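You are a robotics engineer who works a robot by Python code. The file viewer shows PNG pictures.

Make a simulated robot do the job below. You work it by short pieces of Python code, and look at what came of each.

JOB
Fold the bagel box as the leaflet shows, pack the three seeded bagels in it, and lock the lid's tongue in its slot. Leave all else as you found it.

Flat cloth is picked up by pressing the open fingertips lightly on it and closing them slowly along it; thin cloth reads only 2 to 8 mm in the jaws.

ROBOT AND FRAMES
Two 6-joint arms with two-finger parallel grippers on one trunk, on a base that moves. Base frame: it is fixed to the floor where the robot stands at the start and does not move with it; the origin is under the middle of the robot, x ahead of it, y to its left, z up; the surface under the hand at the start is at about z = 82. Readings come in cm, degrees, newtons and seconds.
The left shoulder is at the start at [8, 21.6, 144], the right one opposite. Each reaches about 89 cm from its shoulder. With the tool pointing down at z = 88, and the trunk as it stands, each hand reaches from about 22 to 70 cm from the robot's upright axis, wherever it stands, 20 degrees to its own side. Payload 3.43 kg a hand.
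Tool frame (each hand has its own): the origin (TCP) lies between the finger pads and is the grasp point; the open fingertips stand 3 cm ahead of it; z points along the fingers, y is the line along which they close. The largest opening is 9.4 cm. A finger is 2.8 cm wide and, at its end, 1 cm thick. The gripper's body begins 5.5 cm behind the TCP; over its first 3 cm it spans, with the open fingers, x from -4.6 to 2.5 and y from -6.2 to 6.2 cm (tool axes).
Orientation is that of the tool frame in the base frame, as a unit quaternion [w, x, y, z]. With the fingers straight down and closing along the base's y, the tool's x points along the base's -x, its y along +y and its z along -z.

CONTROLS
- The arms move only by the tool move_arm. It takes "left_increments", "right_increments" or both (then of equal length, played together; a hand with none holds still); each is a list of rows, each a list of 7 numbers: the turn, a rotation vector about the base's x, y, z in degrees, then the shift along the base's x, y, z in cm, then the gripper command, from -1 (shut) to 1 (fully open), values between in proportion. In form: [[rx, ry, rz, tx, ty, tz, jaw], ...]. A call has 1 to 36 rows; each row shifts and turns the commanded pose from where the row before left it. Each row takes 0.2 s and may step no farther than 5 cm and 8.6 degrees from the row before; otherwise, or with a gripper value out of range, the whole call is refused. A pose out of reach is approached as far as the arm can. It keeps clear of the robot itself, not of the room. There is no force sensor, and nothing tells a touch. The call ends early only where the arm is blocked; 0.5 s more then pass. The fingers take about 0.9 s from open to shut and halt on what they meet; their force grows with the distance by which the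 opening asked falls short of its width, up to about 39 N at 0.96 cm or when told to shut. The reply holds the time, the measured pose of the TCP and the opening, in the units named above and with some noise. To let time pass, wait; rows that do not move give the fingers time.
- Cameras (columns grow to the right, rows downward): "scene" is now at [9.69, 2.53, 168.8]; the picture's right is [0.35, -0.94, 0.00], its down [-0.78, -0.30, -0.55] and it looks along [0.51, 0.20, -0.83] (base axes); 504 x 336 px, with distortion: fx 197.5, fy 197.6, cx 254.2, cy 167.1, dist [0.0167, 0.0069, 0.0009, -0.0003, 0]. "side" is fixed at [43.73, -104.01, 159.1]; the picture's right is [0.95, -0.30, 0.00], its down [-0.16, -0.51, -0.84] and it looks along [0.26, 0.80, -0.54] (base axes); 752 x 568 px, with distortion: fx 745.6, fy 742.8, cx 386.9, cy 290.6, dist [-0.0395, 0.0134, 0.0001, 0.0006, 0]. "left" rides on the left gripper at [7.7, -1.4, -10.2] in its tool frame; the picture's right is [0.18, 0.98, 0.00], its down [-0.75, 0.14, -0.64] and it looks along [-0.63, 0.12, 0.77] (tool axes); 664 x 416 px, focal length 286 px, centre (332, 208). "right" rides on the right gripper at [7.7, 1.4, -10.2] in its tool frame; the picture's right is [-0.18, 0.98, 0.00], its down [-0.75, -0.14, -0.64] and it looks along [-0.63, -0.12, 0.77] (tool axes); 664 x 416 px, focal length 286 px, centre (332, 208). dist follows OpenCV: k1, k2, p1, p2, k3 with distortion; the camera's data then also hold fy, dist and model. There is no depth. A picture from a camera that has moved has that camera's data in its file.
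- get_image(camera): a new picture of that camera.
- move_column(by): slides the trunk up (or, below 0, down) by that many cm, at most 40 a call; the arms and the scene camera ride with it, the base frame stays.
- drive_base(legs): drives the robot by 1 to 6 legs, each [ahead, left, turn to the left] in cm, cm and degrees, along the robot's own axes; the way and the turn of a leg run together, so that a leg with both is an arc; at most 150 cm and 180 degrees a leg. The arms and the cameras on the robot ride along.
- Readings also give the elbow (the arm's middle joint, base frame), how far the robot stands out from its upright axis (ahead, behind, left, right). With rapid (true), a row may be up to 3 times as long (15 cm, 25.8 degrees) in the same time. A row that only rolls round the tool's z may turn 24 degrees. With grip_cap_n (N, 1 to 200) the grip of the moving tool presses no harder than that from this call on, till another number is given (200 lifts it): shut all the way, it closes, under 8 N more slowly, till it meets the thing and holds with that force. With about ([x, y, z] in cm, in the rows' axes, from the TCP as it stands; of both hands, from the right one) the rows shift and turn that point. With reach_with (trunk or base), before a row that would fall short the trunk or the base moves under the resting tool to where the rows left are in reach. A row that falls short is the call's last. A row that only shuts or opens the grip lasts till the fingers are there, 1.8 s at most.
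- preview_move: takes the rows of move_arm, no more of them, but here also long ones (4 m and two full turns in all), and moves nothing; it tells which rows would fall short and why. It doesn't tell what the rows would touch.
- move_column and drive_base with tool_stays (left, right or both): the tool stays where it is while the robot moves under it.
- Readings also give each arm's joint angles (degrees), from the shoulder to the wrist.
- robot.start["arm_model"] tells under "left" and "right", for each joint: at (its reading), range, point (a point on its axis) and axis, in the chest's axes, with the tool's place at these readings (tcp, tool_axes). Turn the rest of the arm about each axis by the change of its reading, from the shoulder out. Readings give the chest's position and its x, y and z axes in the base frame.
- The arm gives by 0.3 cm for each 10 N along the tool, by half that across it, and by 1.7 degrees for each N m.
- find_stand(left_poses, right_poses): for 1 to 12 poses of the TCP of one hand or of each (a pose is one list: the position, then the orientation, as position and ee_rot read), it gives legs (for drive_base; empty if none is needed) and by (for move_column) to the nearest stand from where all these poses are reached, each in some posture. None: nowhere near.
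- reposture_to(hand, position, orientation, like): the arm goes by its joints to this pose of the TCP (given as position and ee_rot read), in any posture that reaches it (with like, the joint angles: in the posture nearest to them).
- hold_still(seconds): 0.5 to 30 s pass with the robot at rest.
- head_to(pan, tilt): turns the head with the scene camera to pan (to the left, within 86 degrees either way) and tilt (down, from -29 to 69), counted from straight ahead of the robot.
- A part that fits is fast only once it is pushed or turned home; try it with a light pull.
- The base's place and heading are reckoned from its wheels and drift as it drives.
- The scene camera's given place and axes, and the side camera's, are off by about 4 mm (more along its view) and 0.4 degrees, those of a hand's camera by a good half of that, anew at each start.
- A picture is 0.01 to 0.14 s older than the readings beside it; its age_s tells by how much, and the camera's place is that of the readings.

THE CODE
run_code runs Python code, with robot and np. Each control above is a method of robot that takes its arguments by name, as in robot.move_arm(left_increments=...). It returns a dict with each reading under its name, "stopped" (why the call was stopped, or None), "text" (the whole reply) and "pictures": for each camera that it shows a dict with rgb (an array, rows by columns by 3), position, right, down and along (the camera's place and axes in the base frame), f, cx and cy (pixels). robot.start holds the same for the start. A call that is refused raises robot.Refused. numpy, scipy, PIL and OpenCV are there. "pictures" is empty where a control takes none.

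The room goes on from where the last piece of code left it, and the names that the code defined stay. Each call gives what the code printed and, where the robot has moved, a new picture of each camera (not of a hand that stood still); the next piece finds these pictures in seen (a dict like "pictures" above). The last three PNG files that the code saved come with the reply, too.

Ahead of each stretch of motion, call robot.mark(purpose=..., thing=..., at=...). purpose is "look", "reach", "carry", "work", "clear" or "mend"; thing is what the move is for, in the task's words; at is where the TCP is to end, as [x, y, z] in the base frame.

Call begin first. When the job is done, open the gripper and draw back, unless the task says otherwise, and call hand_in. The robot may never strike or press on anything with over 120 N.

Request:
begin()

```text
The code runs in /workdir/runs/start0.
time: 0.0
left_position: [47.44, 42.79, 99.82]
left_ee_rot: [0.0, 0.0, 1.0, 0.0]
left_finger_gap: 9.4
left_joint angles: [28.3, 17.3, 0.0, 97.5, 0.0, -114.8, -28.3]
left_elbow: [20.54, 28.31, 110.56]
right_position: [52.98, -4.31, 95.44]
right_ee_rot: [0.001, 0.0, 1.0, 0.0]
right_finger_gap: 9.39
right_joint angles: [-21.0, 21.1, 0.0, 83.8, 0.0, -104.9, 21.0]
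right_elbow: [23.78, -15.58, 111.61]
trunk travel left (down, up): [-77.1, 6.9]
robot x, y, heading: [0.22, 0.09, 0.0]
stands out: [57.9, 33.2, 48.9, 30.6]
chest position: [-0.03, -0.07, 143.93]
chest axes: [[1.0, 0.0, -0.0002], [0.0, 1.0, -0.0001], [0.0002, 0.0001, 1.0]]
head pan, tilt: [20.8, 56.6]
at 0 s; pictures: scene, right, left, side
```

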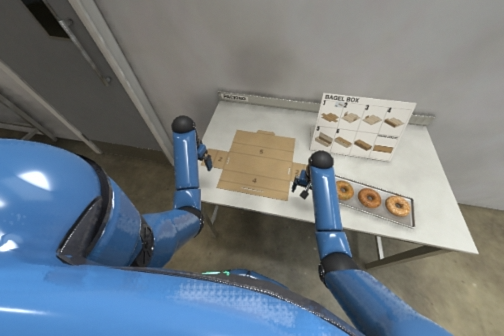

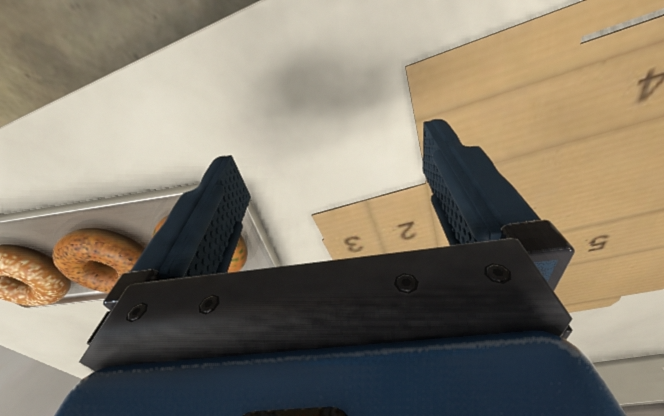

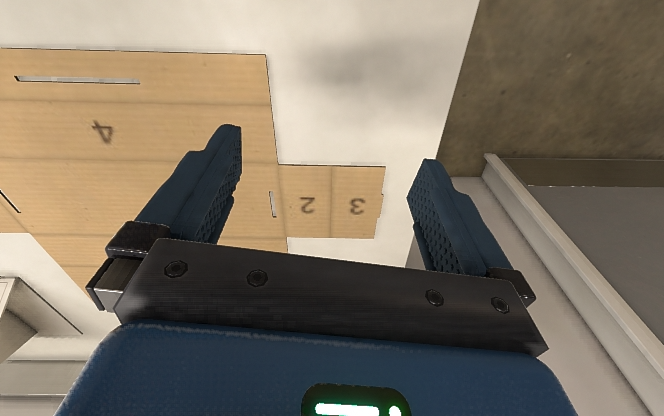

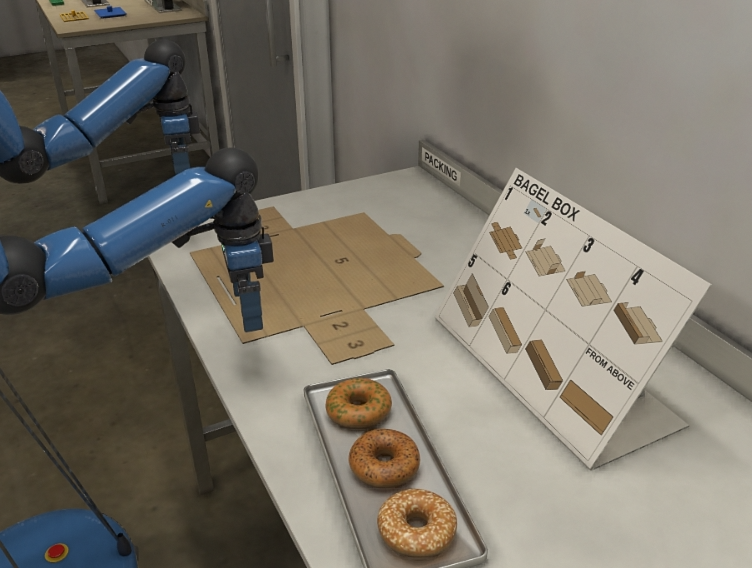

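```python
from PIL import Image
import cv2, json
print(robot.start.keys())
P=robot.start['pictures']
for k,v in P.items():
    print(k,{a:(b if a!='rgb' else b.shape) for a,b in v.items()})
def crop(img,box,s,name):
    im=Image.fromarray(img).crop(box)
    im=im.resize((int(im.width*s),int(im.height*s)),Image.LANCZOS); im.save(name)
crop(P['side']['rgb'],(420,150,730,480),4,'a.png')
crop(P['scene']['rgb'],(170,80,450,240),5,'b.png')
crop(P['side']['rgb'],(170,180,470,380),4,'c.png')
print(robot.start['arm_model'])
```

```text
dict_keys(['stopped', 'text', 'time', 'left_position', 'left_ee_rot', 'left_finger_gap', 'left_joint angles', 'left_elbow', 'right_position', 'right_ee_rot', 'right_finger_gap', 'right_joint angles', 'right_elbow', 'trunk travel left (down, up)', 'robot x, y, heading', 'stands out', 'chest position', 'chest axes', 'head pan, tilt', 'pictures', 'arm_model'])
scene {'position': array([  9.69,   2.53, 168.8 ]), 'right': array([ 0.3545, -0.9351,  0.    ]), 'down': array([-0.7807, -0.2959, -0.5504]), 'along': array([ 0.5147,  0.1951, -0.8349]), 'f': 197.5, 'cx': 254.2, 'cy': 167.1, 'fy': 197.6, 'dist': array([ 0.0167,  0.0069,  0.0009, -0.0003,  0.    ]), 'model': 'radial', 'age_s': 0.043, 'rgb': (336, 504, 3)}
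right {'position': array([ 45.26,  -2.97, 105.69]), 'right': array([ 1.829e-01,  9.831e-01, -7.000e-04]), 'down': array([ 0.7538, -0.1398,  0.6421]), 'along': array([ 0.6311, -0.1179, -0.7666]), 'f': 285.9, 'cx': 332.0, 'cy': 208.0, 'age_s': 0.039, 'rgb': (416, 664, 3)}
left {'position': array([ 39.73,  41.49, 110.08]), 'right': array([-0.1848,  0.9828, -0.0013]), 'down': array([0.7534, 0.1425, 0.6419]), 'along': array([ 0.631 ,  0.1177, -0.7668]), 'f': 285.9, 'cx': 332.0, 'cy': 208.0, 'age_s': 0.024, 'rgb': (416, 664, 3)}
side {'position': array([  43.73, -104.01,  159.1 ]), 'right': array([ 0.9526, -0.3044,  0.    ]), 'down': array([-0.1639, -0.5131, -0.8425]), 'along': array([ 0.2564,  0.8025, -0.5387]), 'f': 745.6, 'cx': 386.9, 'cy': 290.6, 'fy': 742.8, 'dist': array([-0.0395,  0.0134,  0.0001,  0.0006,  0.    ]), 'model': 'radial', 'age_s': 0.032, 'rgb': (568, 752, 3)}
{'left': {'at': [28.25, 17.3, 0.0, 97.46, 0.0, -114.77, -28.25], 'range': [[-107.0, 107.0], [-66.0, 124.0], [0.0, 0.0], [2.0, 147.0], [-164.0, 164.0], [-115.0, 115.0], [-172.0, 172.0]], 'point': [[7.96, 21.55, 10.21], [7.97, 21.55, 0.02], [10.82, 23.08, -10.36], [20.58, 28.33, -33.48], [30.07, 33.43, -32.58], [47.34, 42.71, -23.53], [47.35, 42.71, -30.53]], 'axis': [[-0.0002, -0.0001, 1.0], [0.4734, -0.8809, 0.0], [0.0, 0.0, 0.0], [0.4734, -0.8809, 0.0], [-0.7998, -0.4298, -0.4191], [0.4734, -0.8809, 0.0], [-0.0002, -0.0001, 1.0]], 'slides': [False, False, False, False, False, False, False], 'tcp': [47.35, 42.71, -44.03], 'tool_axes': [[-1.0, -0.0001, -0.0002], [-0.0001, 1.0, 0.0001], [0.0002, 0.0001, -1.0]]}, 'right': {'at': [-20.96, 21.08, 0.0, 83.79, 0.0, -104.87, 20.96], 'range': [[-107.0, 107.0], [-66.0, 124.0], [0.0, 0.0], [2.0, 147.0], [-164.0, 164.0], [-115.0, 115.0], [-172.0, 172.0]], 'point':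 [[7.96, -21.58, 10.21], [7.97, -21.58, 0.02], [11.62, -20.18, -10.12], [23.37, -15.67, -32.46], [33.43, -11.82, -33.43], [52.92, -4.35, -27.88], [52.92, -4.35, -34.88]], 'axis': [[0.0002, 0.0001, -1.0], [0.3578, -0.9338, 0.0], [0.0, 0.0, 0.0], [0.3578, -0.9338, 0.0], [0.9025, 0.3458, 0.2569], [0.3578, -0.9338, 0.0001], [0.0003, 0.0, -1.0]], 'slides': [False, False, False, False, False, False, False], 'tcp': [52.92, -4.35, -48.38], 'tool_axes': [[-1.0, -0.0001, -0.0003], [-0.0001, 1.0, 0.0], [0.0003, 0.0, -1.0]]}}
at 0 s; pictures: a.png, b.png, c.png
```

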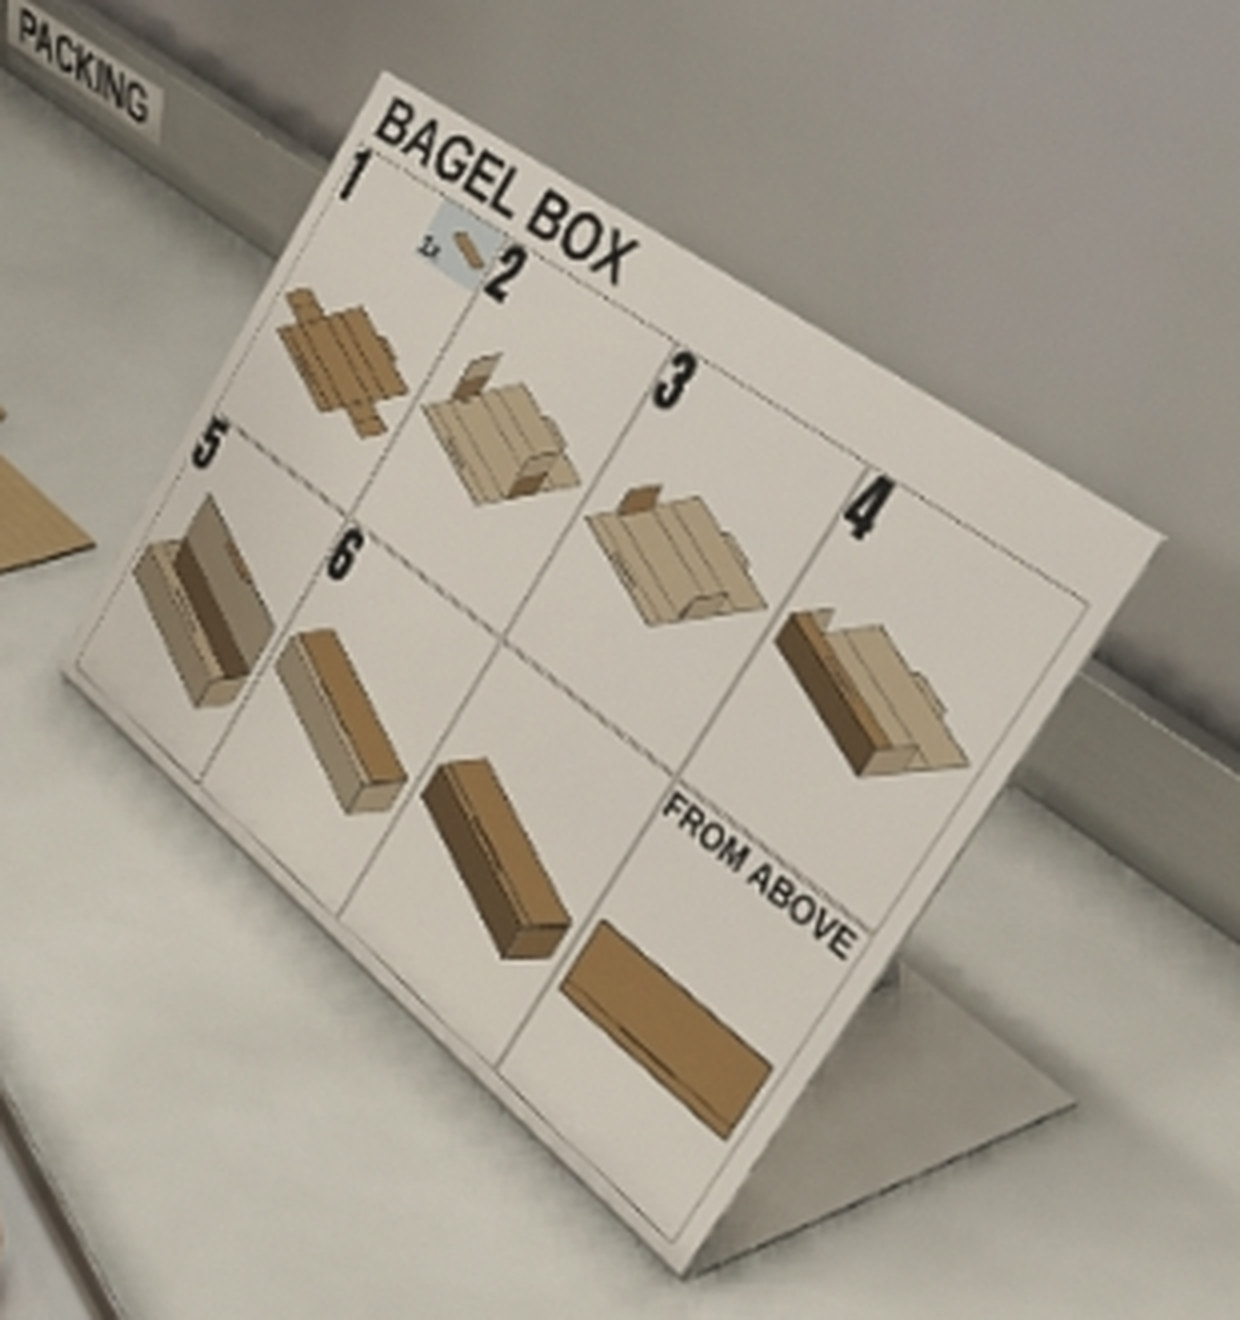

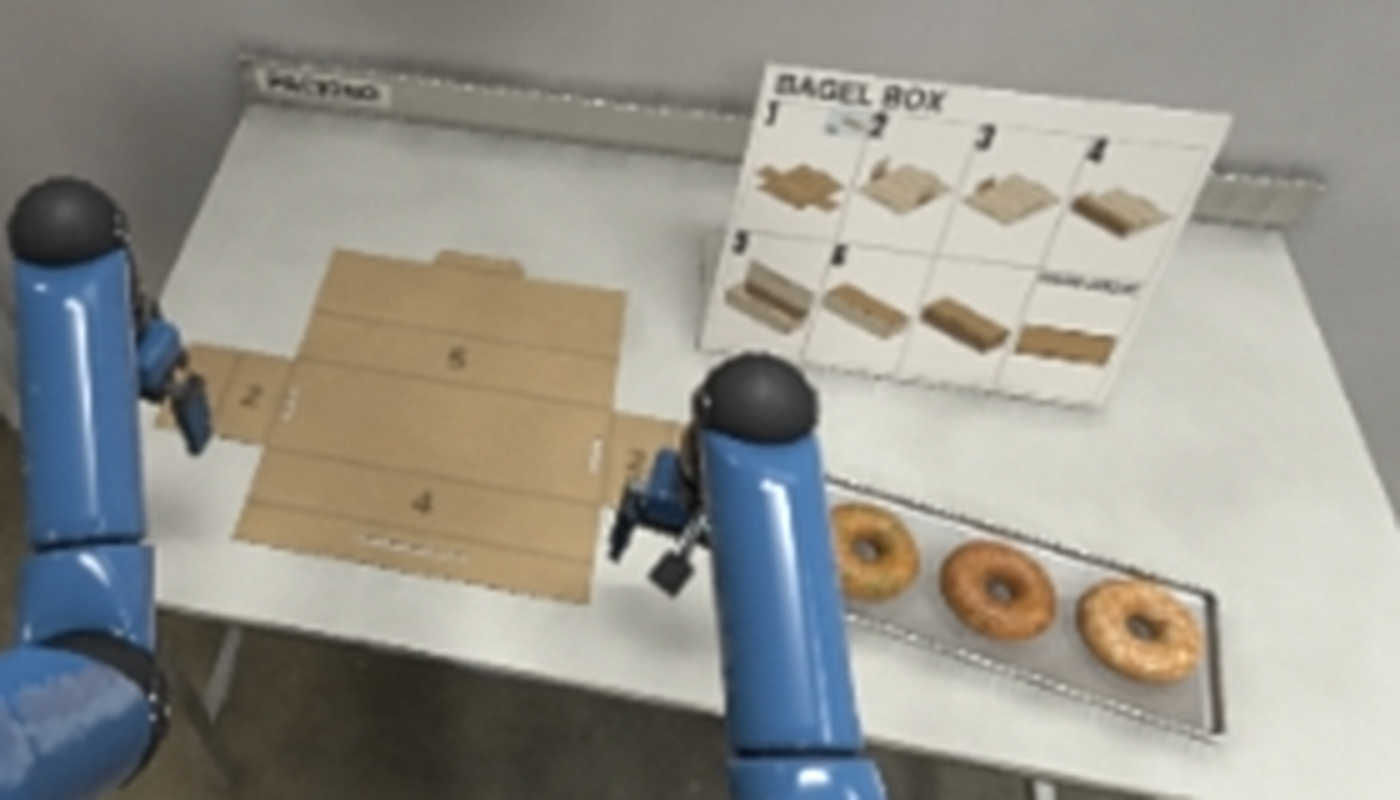

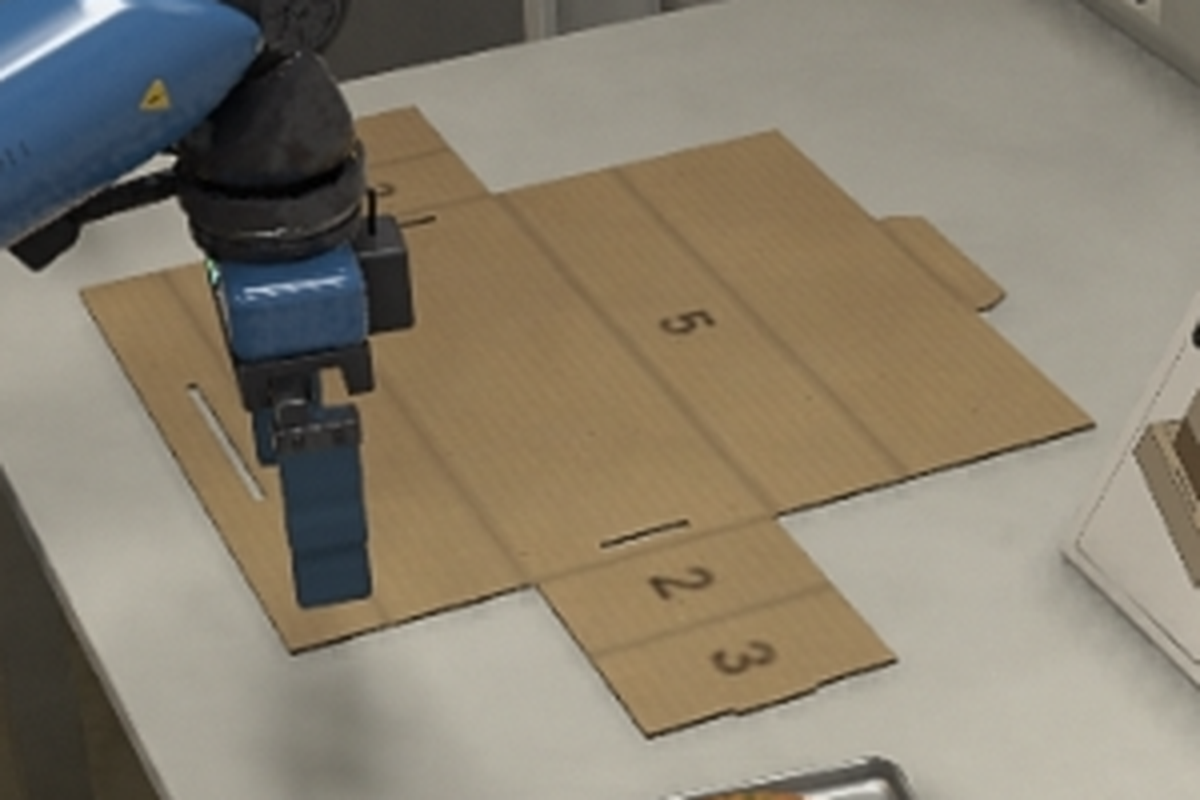

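```python
def K_of(c):
    return np.array([[c['f'],0,c['cx']],[0,c.get('fy',c['f']),c['cy']],[0,0,1.]]), np.array(c.get('dist',np.zeros(5)),float)
def Rc(c): return np.array([c['right'],c['down'],c['along']],float)
def proj(c,X):
    X=np.atleast_2d(np.array(X,float)); Y=(X-c['position'])@Rc(c).T
    K,d=K_of(c); x=Y[:,0]/Y[:,2]; y=Y[:,1]/Y[:,2]; r2=x*x+y*y
    g=1+d[0]*r2+d[1]*r2**2+d[4]*r2**3
    xd=x*g+2*d[2]*x*y+d[3]*(r2+2*x*x); yd=y*g+d[2]*(r2+2*y*y)+2*d[3]*x*y
    return np.stack([K[0,0]*xd+K[0,2],K[1,1]*yd+K[1,2]],1)
def ray(c,uv):
    K,d=K_of(c); p=cv2.undistortPoints(np.array(uv,float).reshape(-1,1,2),K,d).reshape(-1,2)
    v=np.c_[p,np.ones(len(p))]@Rc(c); return v/np.linalg.norm(v,axis=1)[:,None]
def onz(c,uv,z):
    v=ray(c,uv); t=(z-c['position'][2])/v[:,2]; return c['position']+v*t[:,None]
def tri(obs):
    A=np.zeros((3,3)); b=np.zeros(3)
    for c,uv in obs:
        v=ray(c,uv)[0]; M=np.eye(3)-np.outer(v,v); A+=M; b+=M@c['position']
    X=np.linalg.solve(A,b)
    return X,[np.round(proj(c,X)[0]-np.array(uv),1) for c,uv in obs]
def avg(cam,n=8):
    ims=[robot.get_image(camera=cam)['pictures'][cam] for i in range(n)]
    c=dict(ims[-1]); c['rgb']=np.mean([i['rgb'].astype(float) for i in ims],0).round().astype(np.uint8)
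    for k in ['position','right','down','along']: c[k]=np.mean([i[k] for i in ims],0)
    return c
def ortho(c,x0,x1,y0,y1,z,s=20,grid=5):
    xs=np.arange(x1,x0,-1/s); ys=np.arange(y1,y0,-1/s)
    Yg,Xg=np.meshgrid(ys,xs); X=np.stack([Xg.ravel(),Yg.ravel(),np.full(Xg.size,z)],1)
    uv=proj(c,X).reshape(*Xg.shape,2).astype(np.float32)
    im=cv2.remap(c['rgb'],uv[...,0],uv[...,1],cv2.INTER_CUBIC)
    if grid:
        for x in np.arange(np.ceil(x0/grid)*grid,x1,grid):
            r=int(round((x1-x)*s)); cv2.line(im,(0,r),(12,r),(255,0,0),1); cv2.putText(im,'%g'%x,(14,r+4),0,.4,(255,0,0),1)
        for y in np.arange(np.ceil(y0/grid)*grid,y1,grid):
            q=int(round((y1-y)*s)); cv2.line(im,(q,0),(q,12),(255,0,0),1); cv2.putText(im,'%g'%y,(q-8,24),0,.4,(255,0,0),1)
    return im
def save(im,n): Image.fromarray(im).save(n)
A0={k:avg(k) for k in ['side','scene','left','right']}
# rectify leaflet
src=np.float32([[420+383/4,150+70/4],[420+1168/4,150+538/4],[420+686/4,150+1280/4],[420+62/4,150+675/4]])
H=cv2.getPerspectiveTransform(src,np.float32([[0,0],[1600,0],[1600,1100],[0,1100]]))
save(cv2.warpPerspective(A0['side']['rgb'],H,(1600,1100),flags=cv2.INTER_CUBIC),'a.png')
save(ortho(A0['side'],35,95,-10,55,82.2),'b.png')
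save(ortho(A0['scene'],35,95,-10,55,82.2),'c.png')
```

```text
at 0 s; pictures: a.png, b.png, c.png
```

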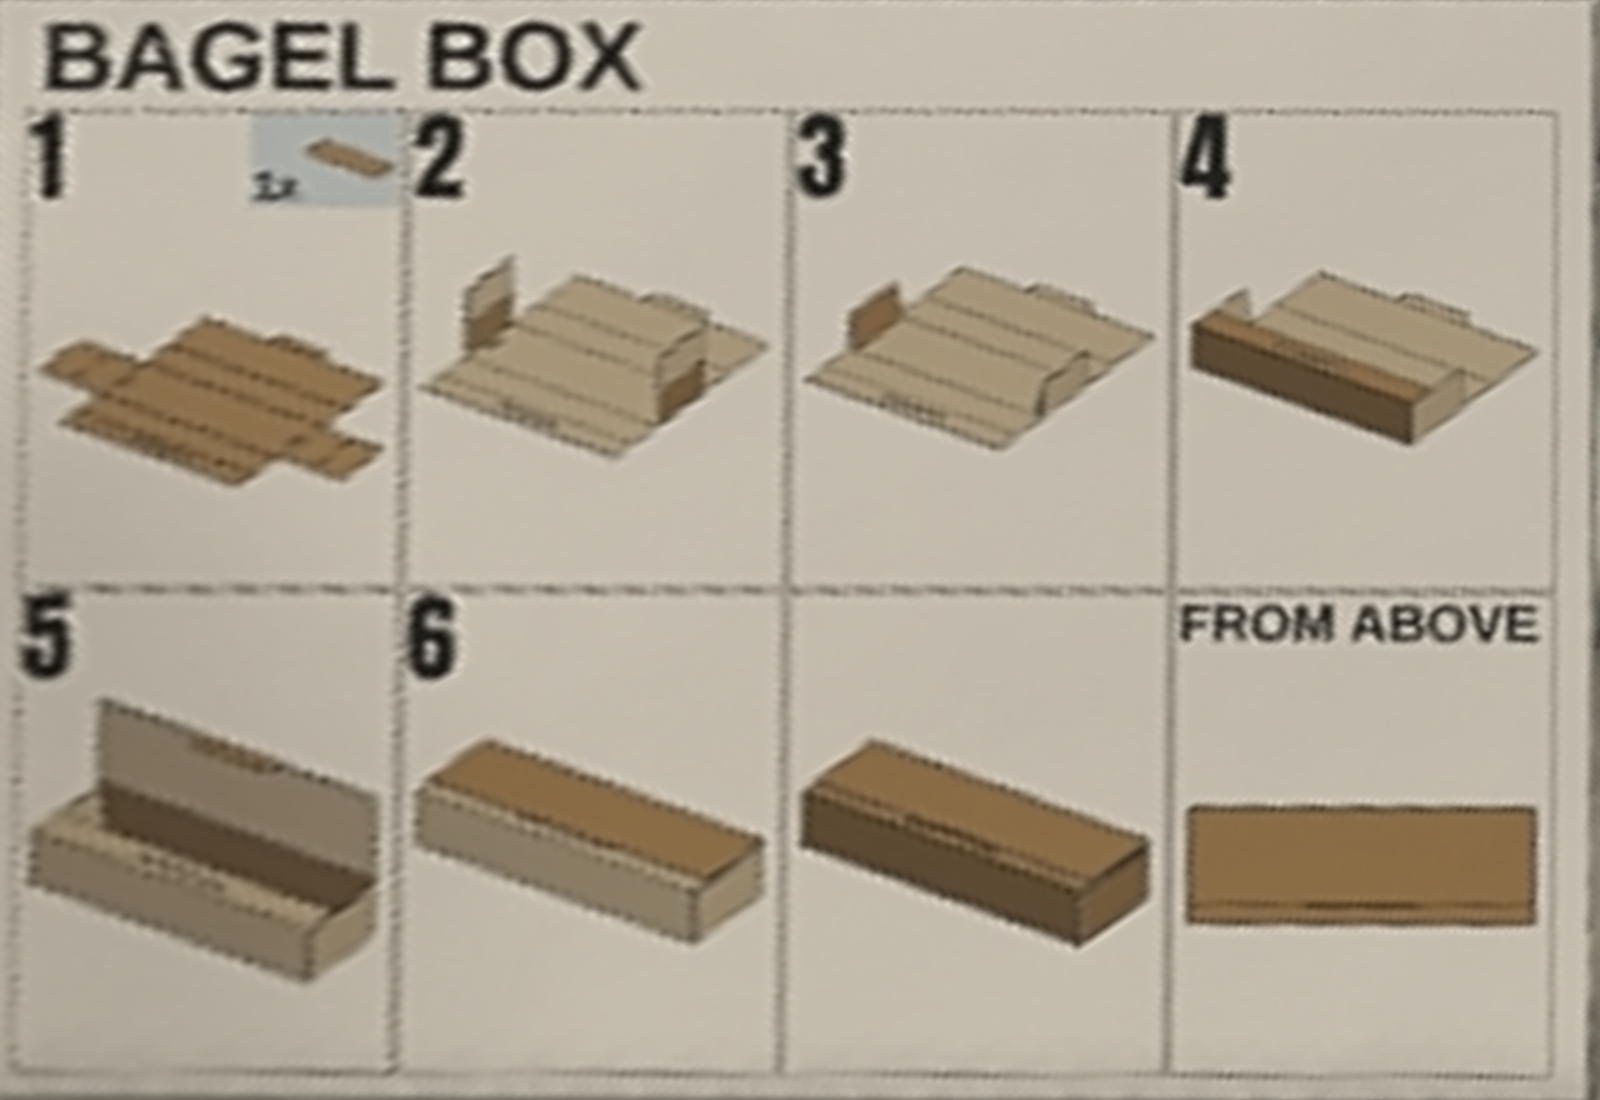

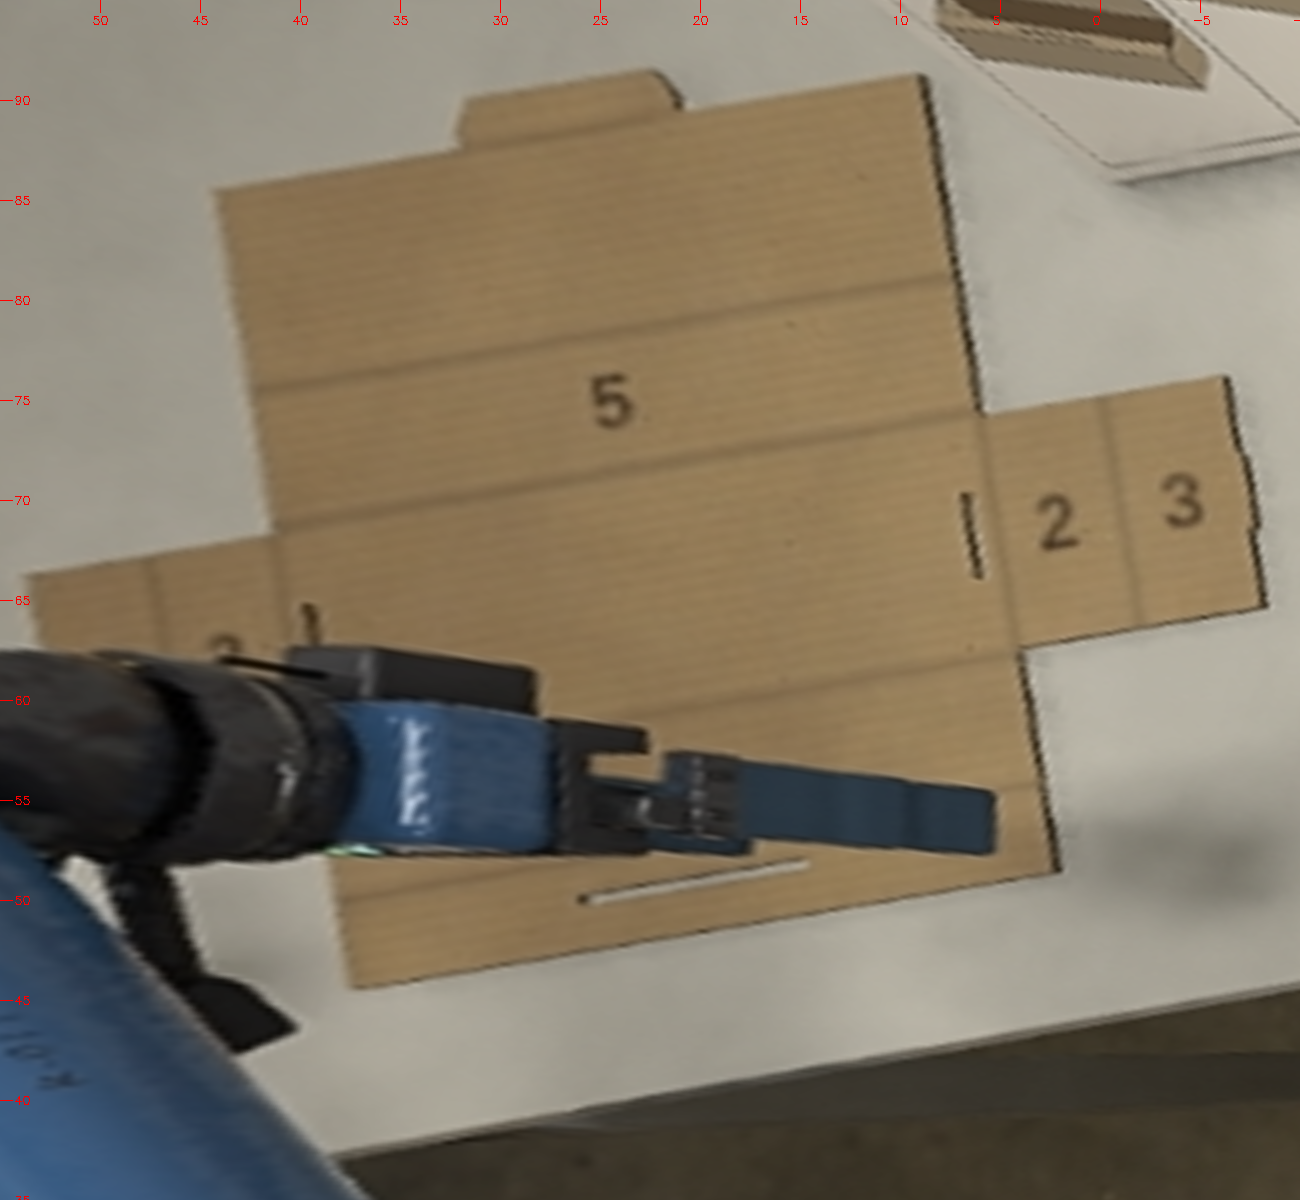

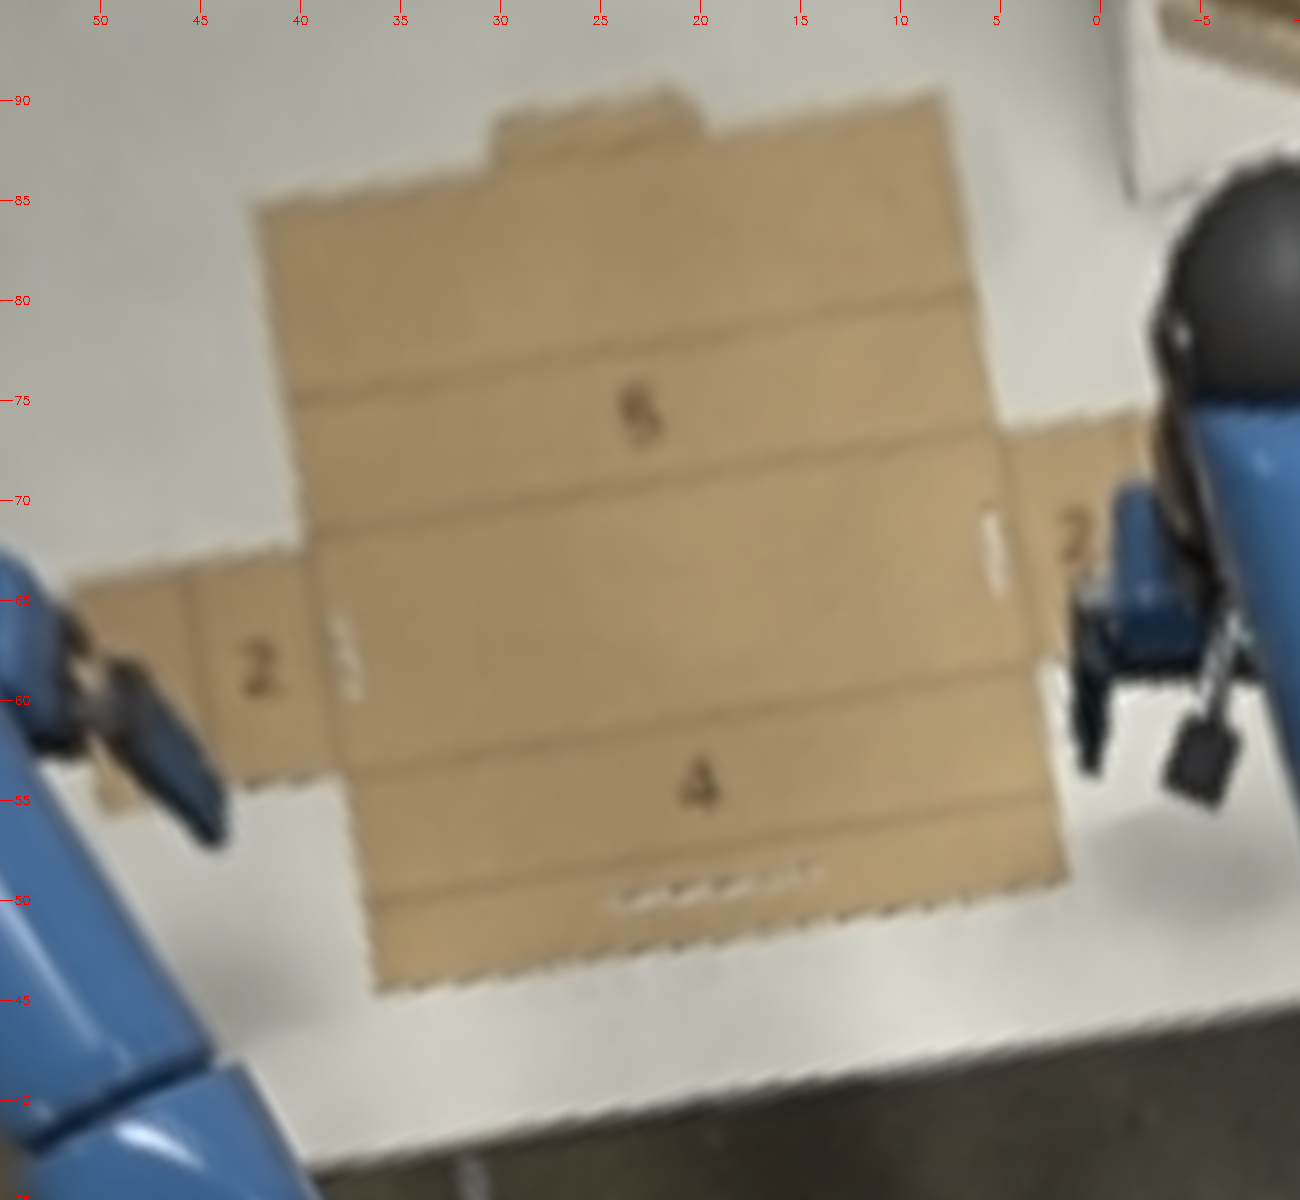

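```python
save(ortho(A0['left'],35,95,-10,60,82.2),'a.png')
save(ortho(A0['right'],35,95,-45,35,82.2),'b.png')
save(ortho(A0['side'],35,105,-60,15,82.2,s=16),'c.png')
```

```text
at 0 s; pictures: a.png, b.png, c.png
```

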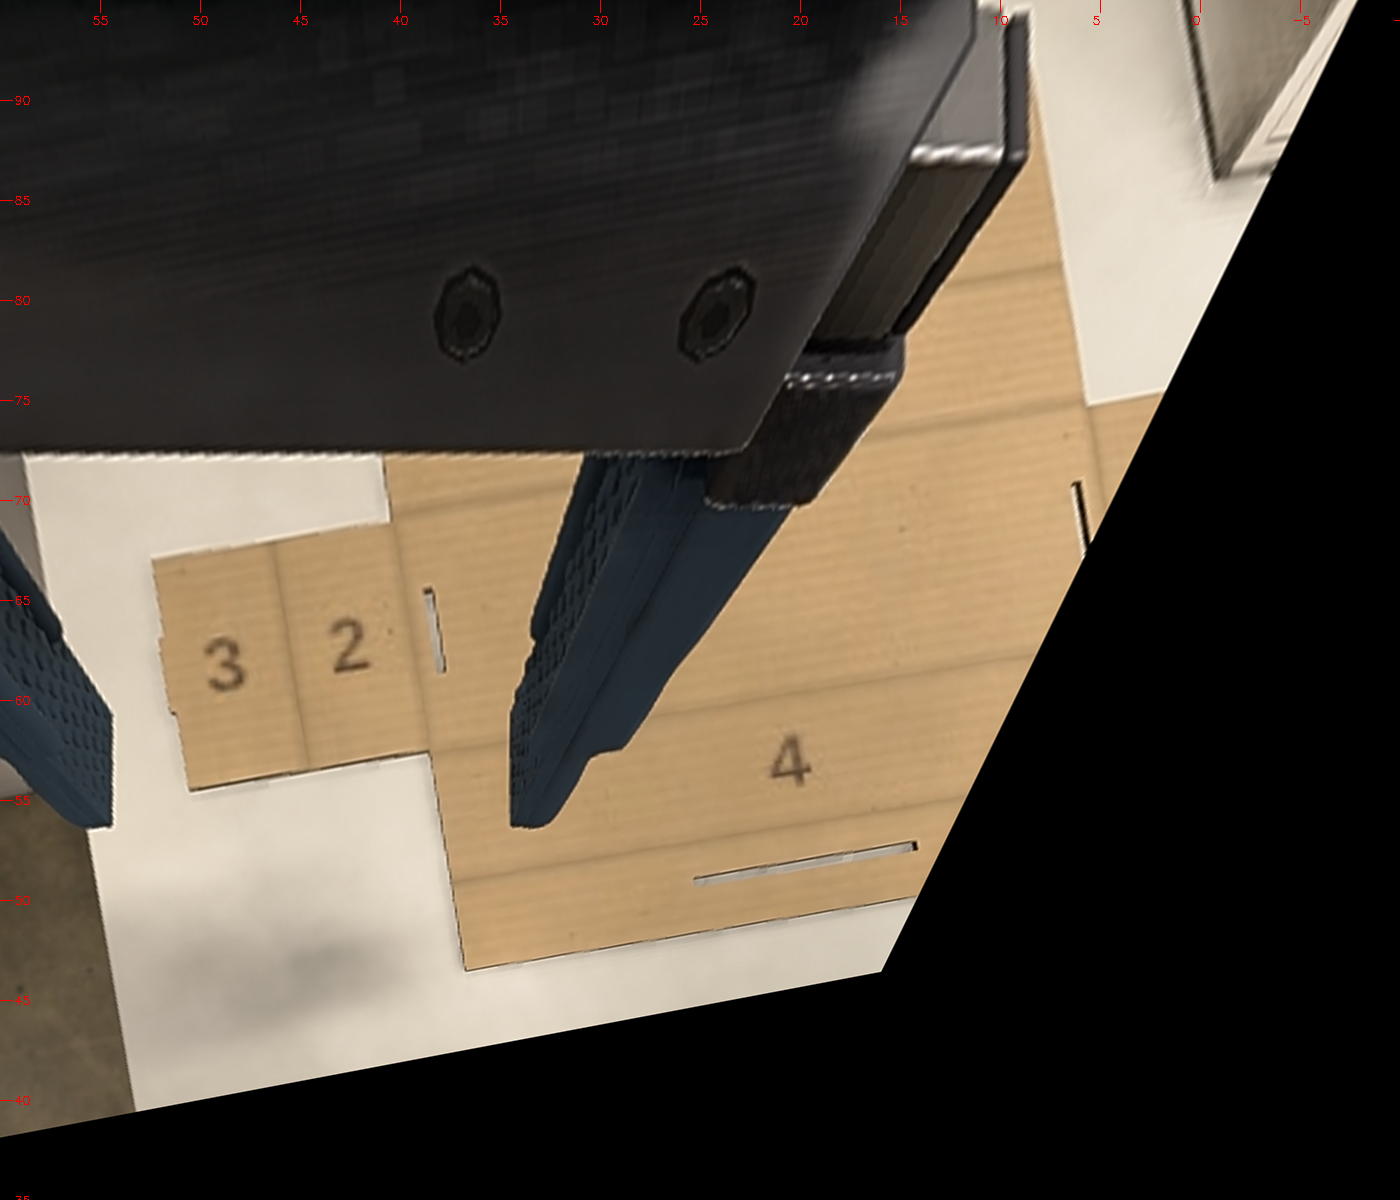

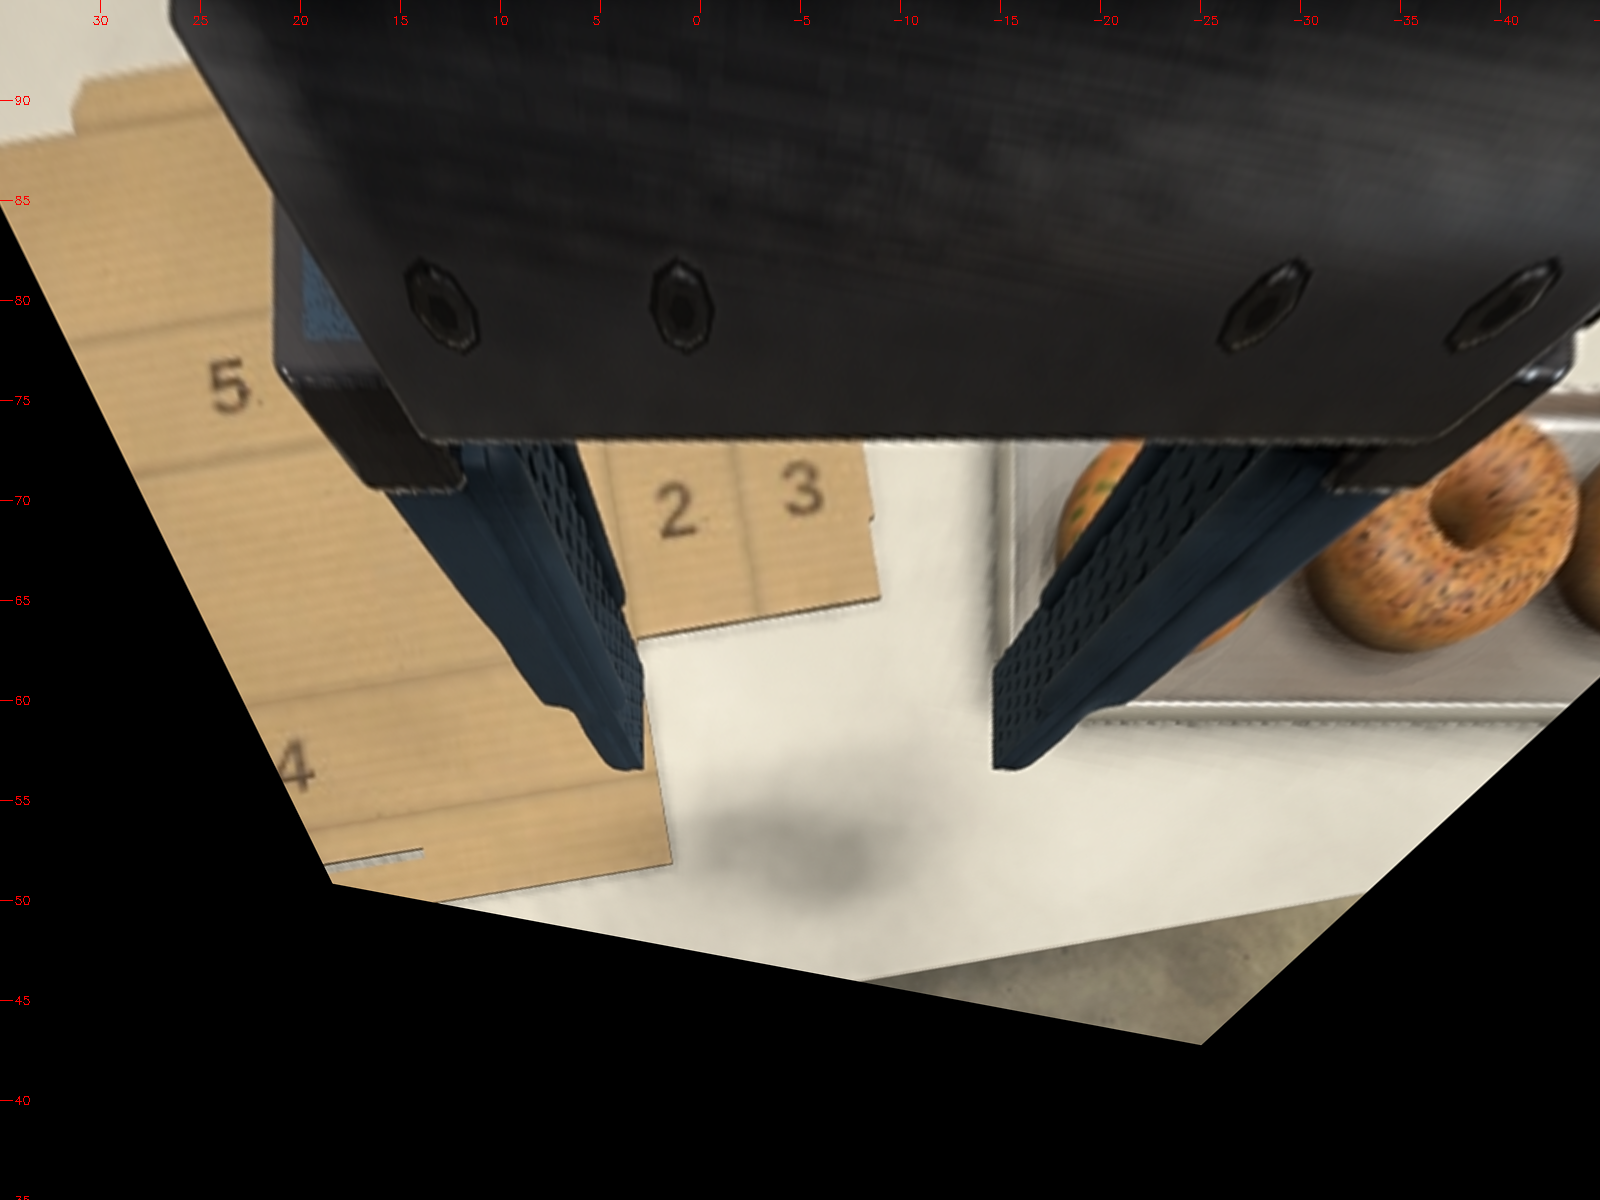

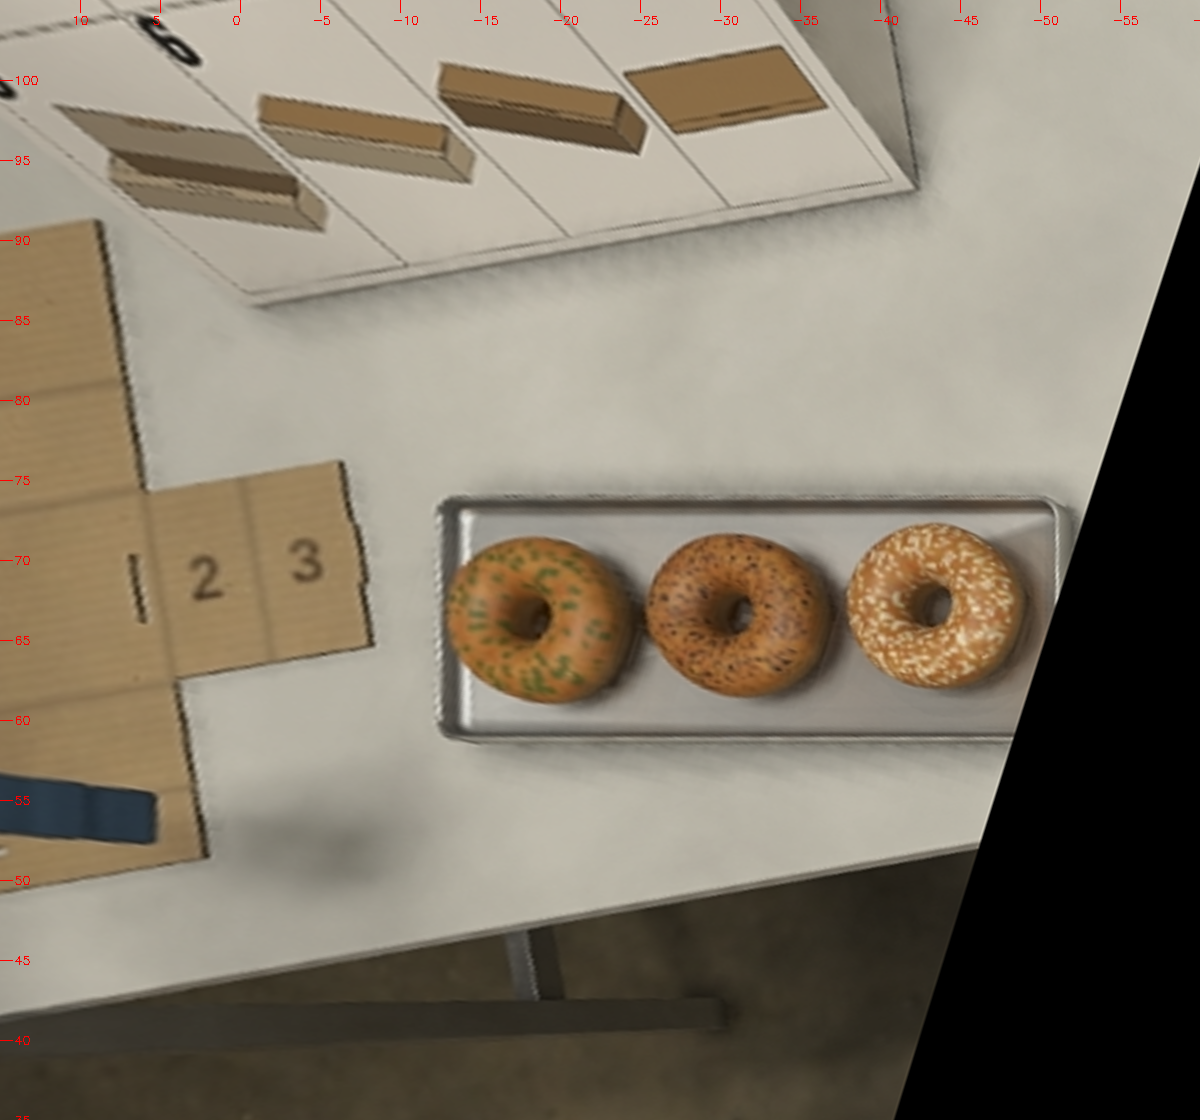

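```python
crop(A0['left']['rgb'],(240,140,420,260),8,'a.png')
crop(A0['right']['rgb'],(290,160,450,270),9,'b.png')
crop(A0['side']['rgb'],(280,290,420,380),10,'c.png')
```

```text
at 0 s; pictures: a.png, b.png, c.png
```

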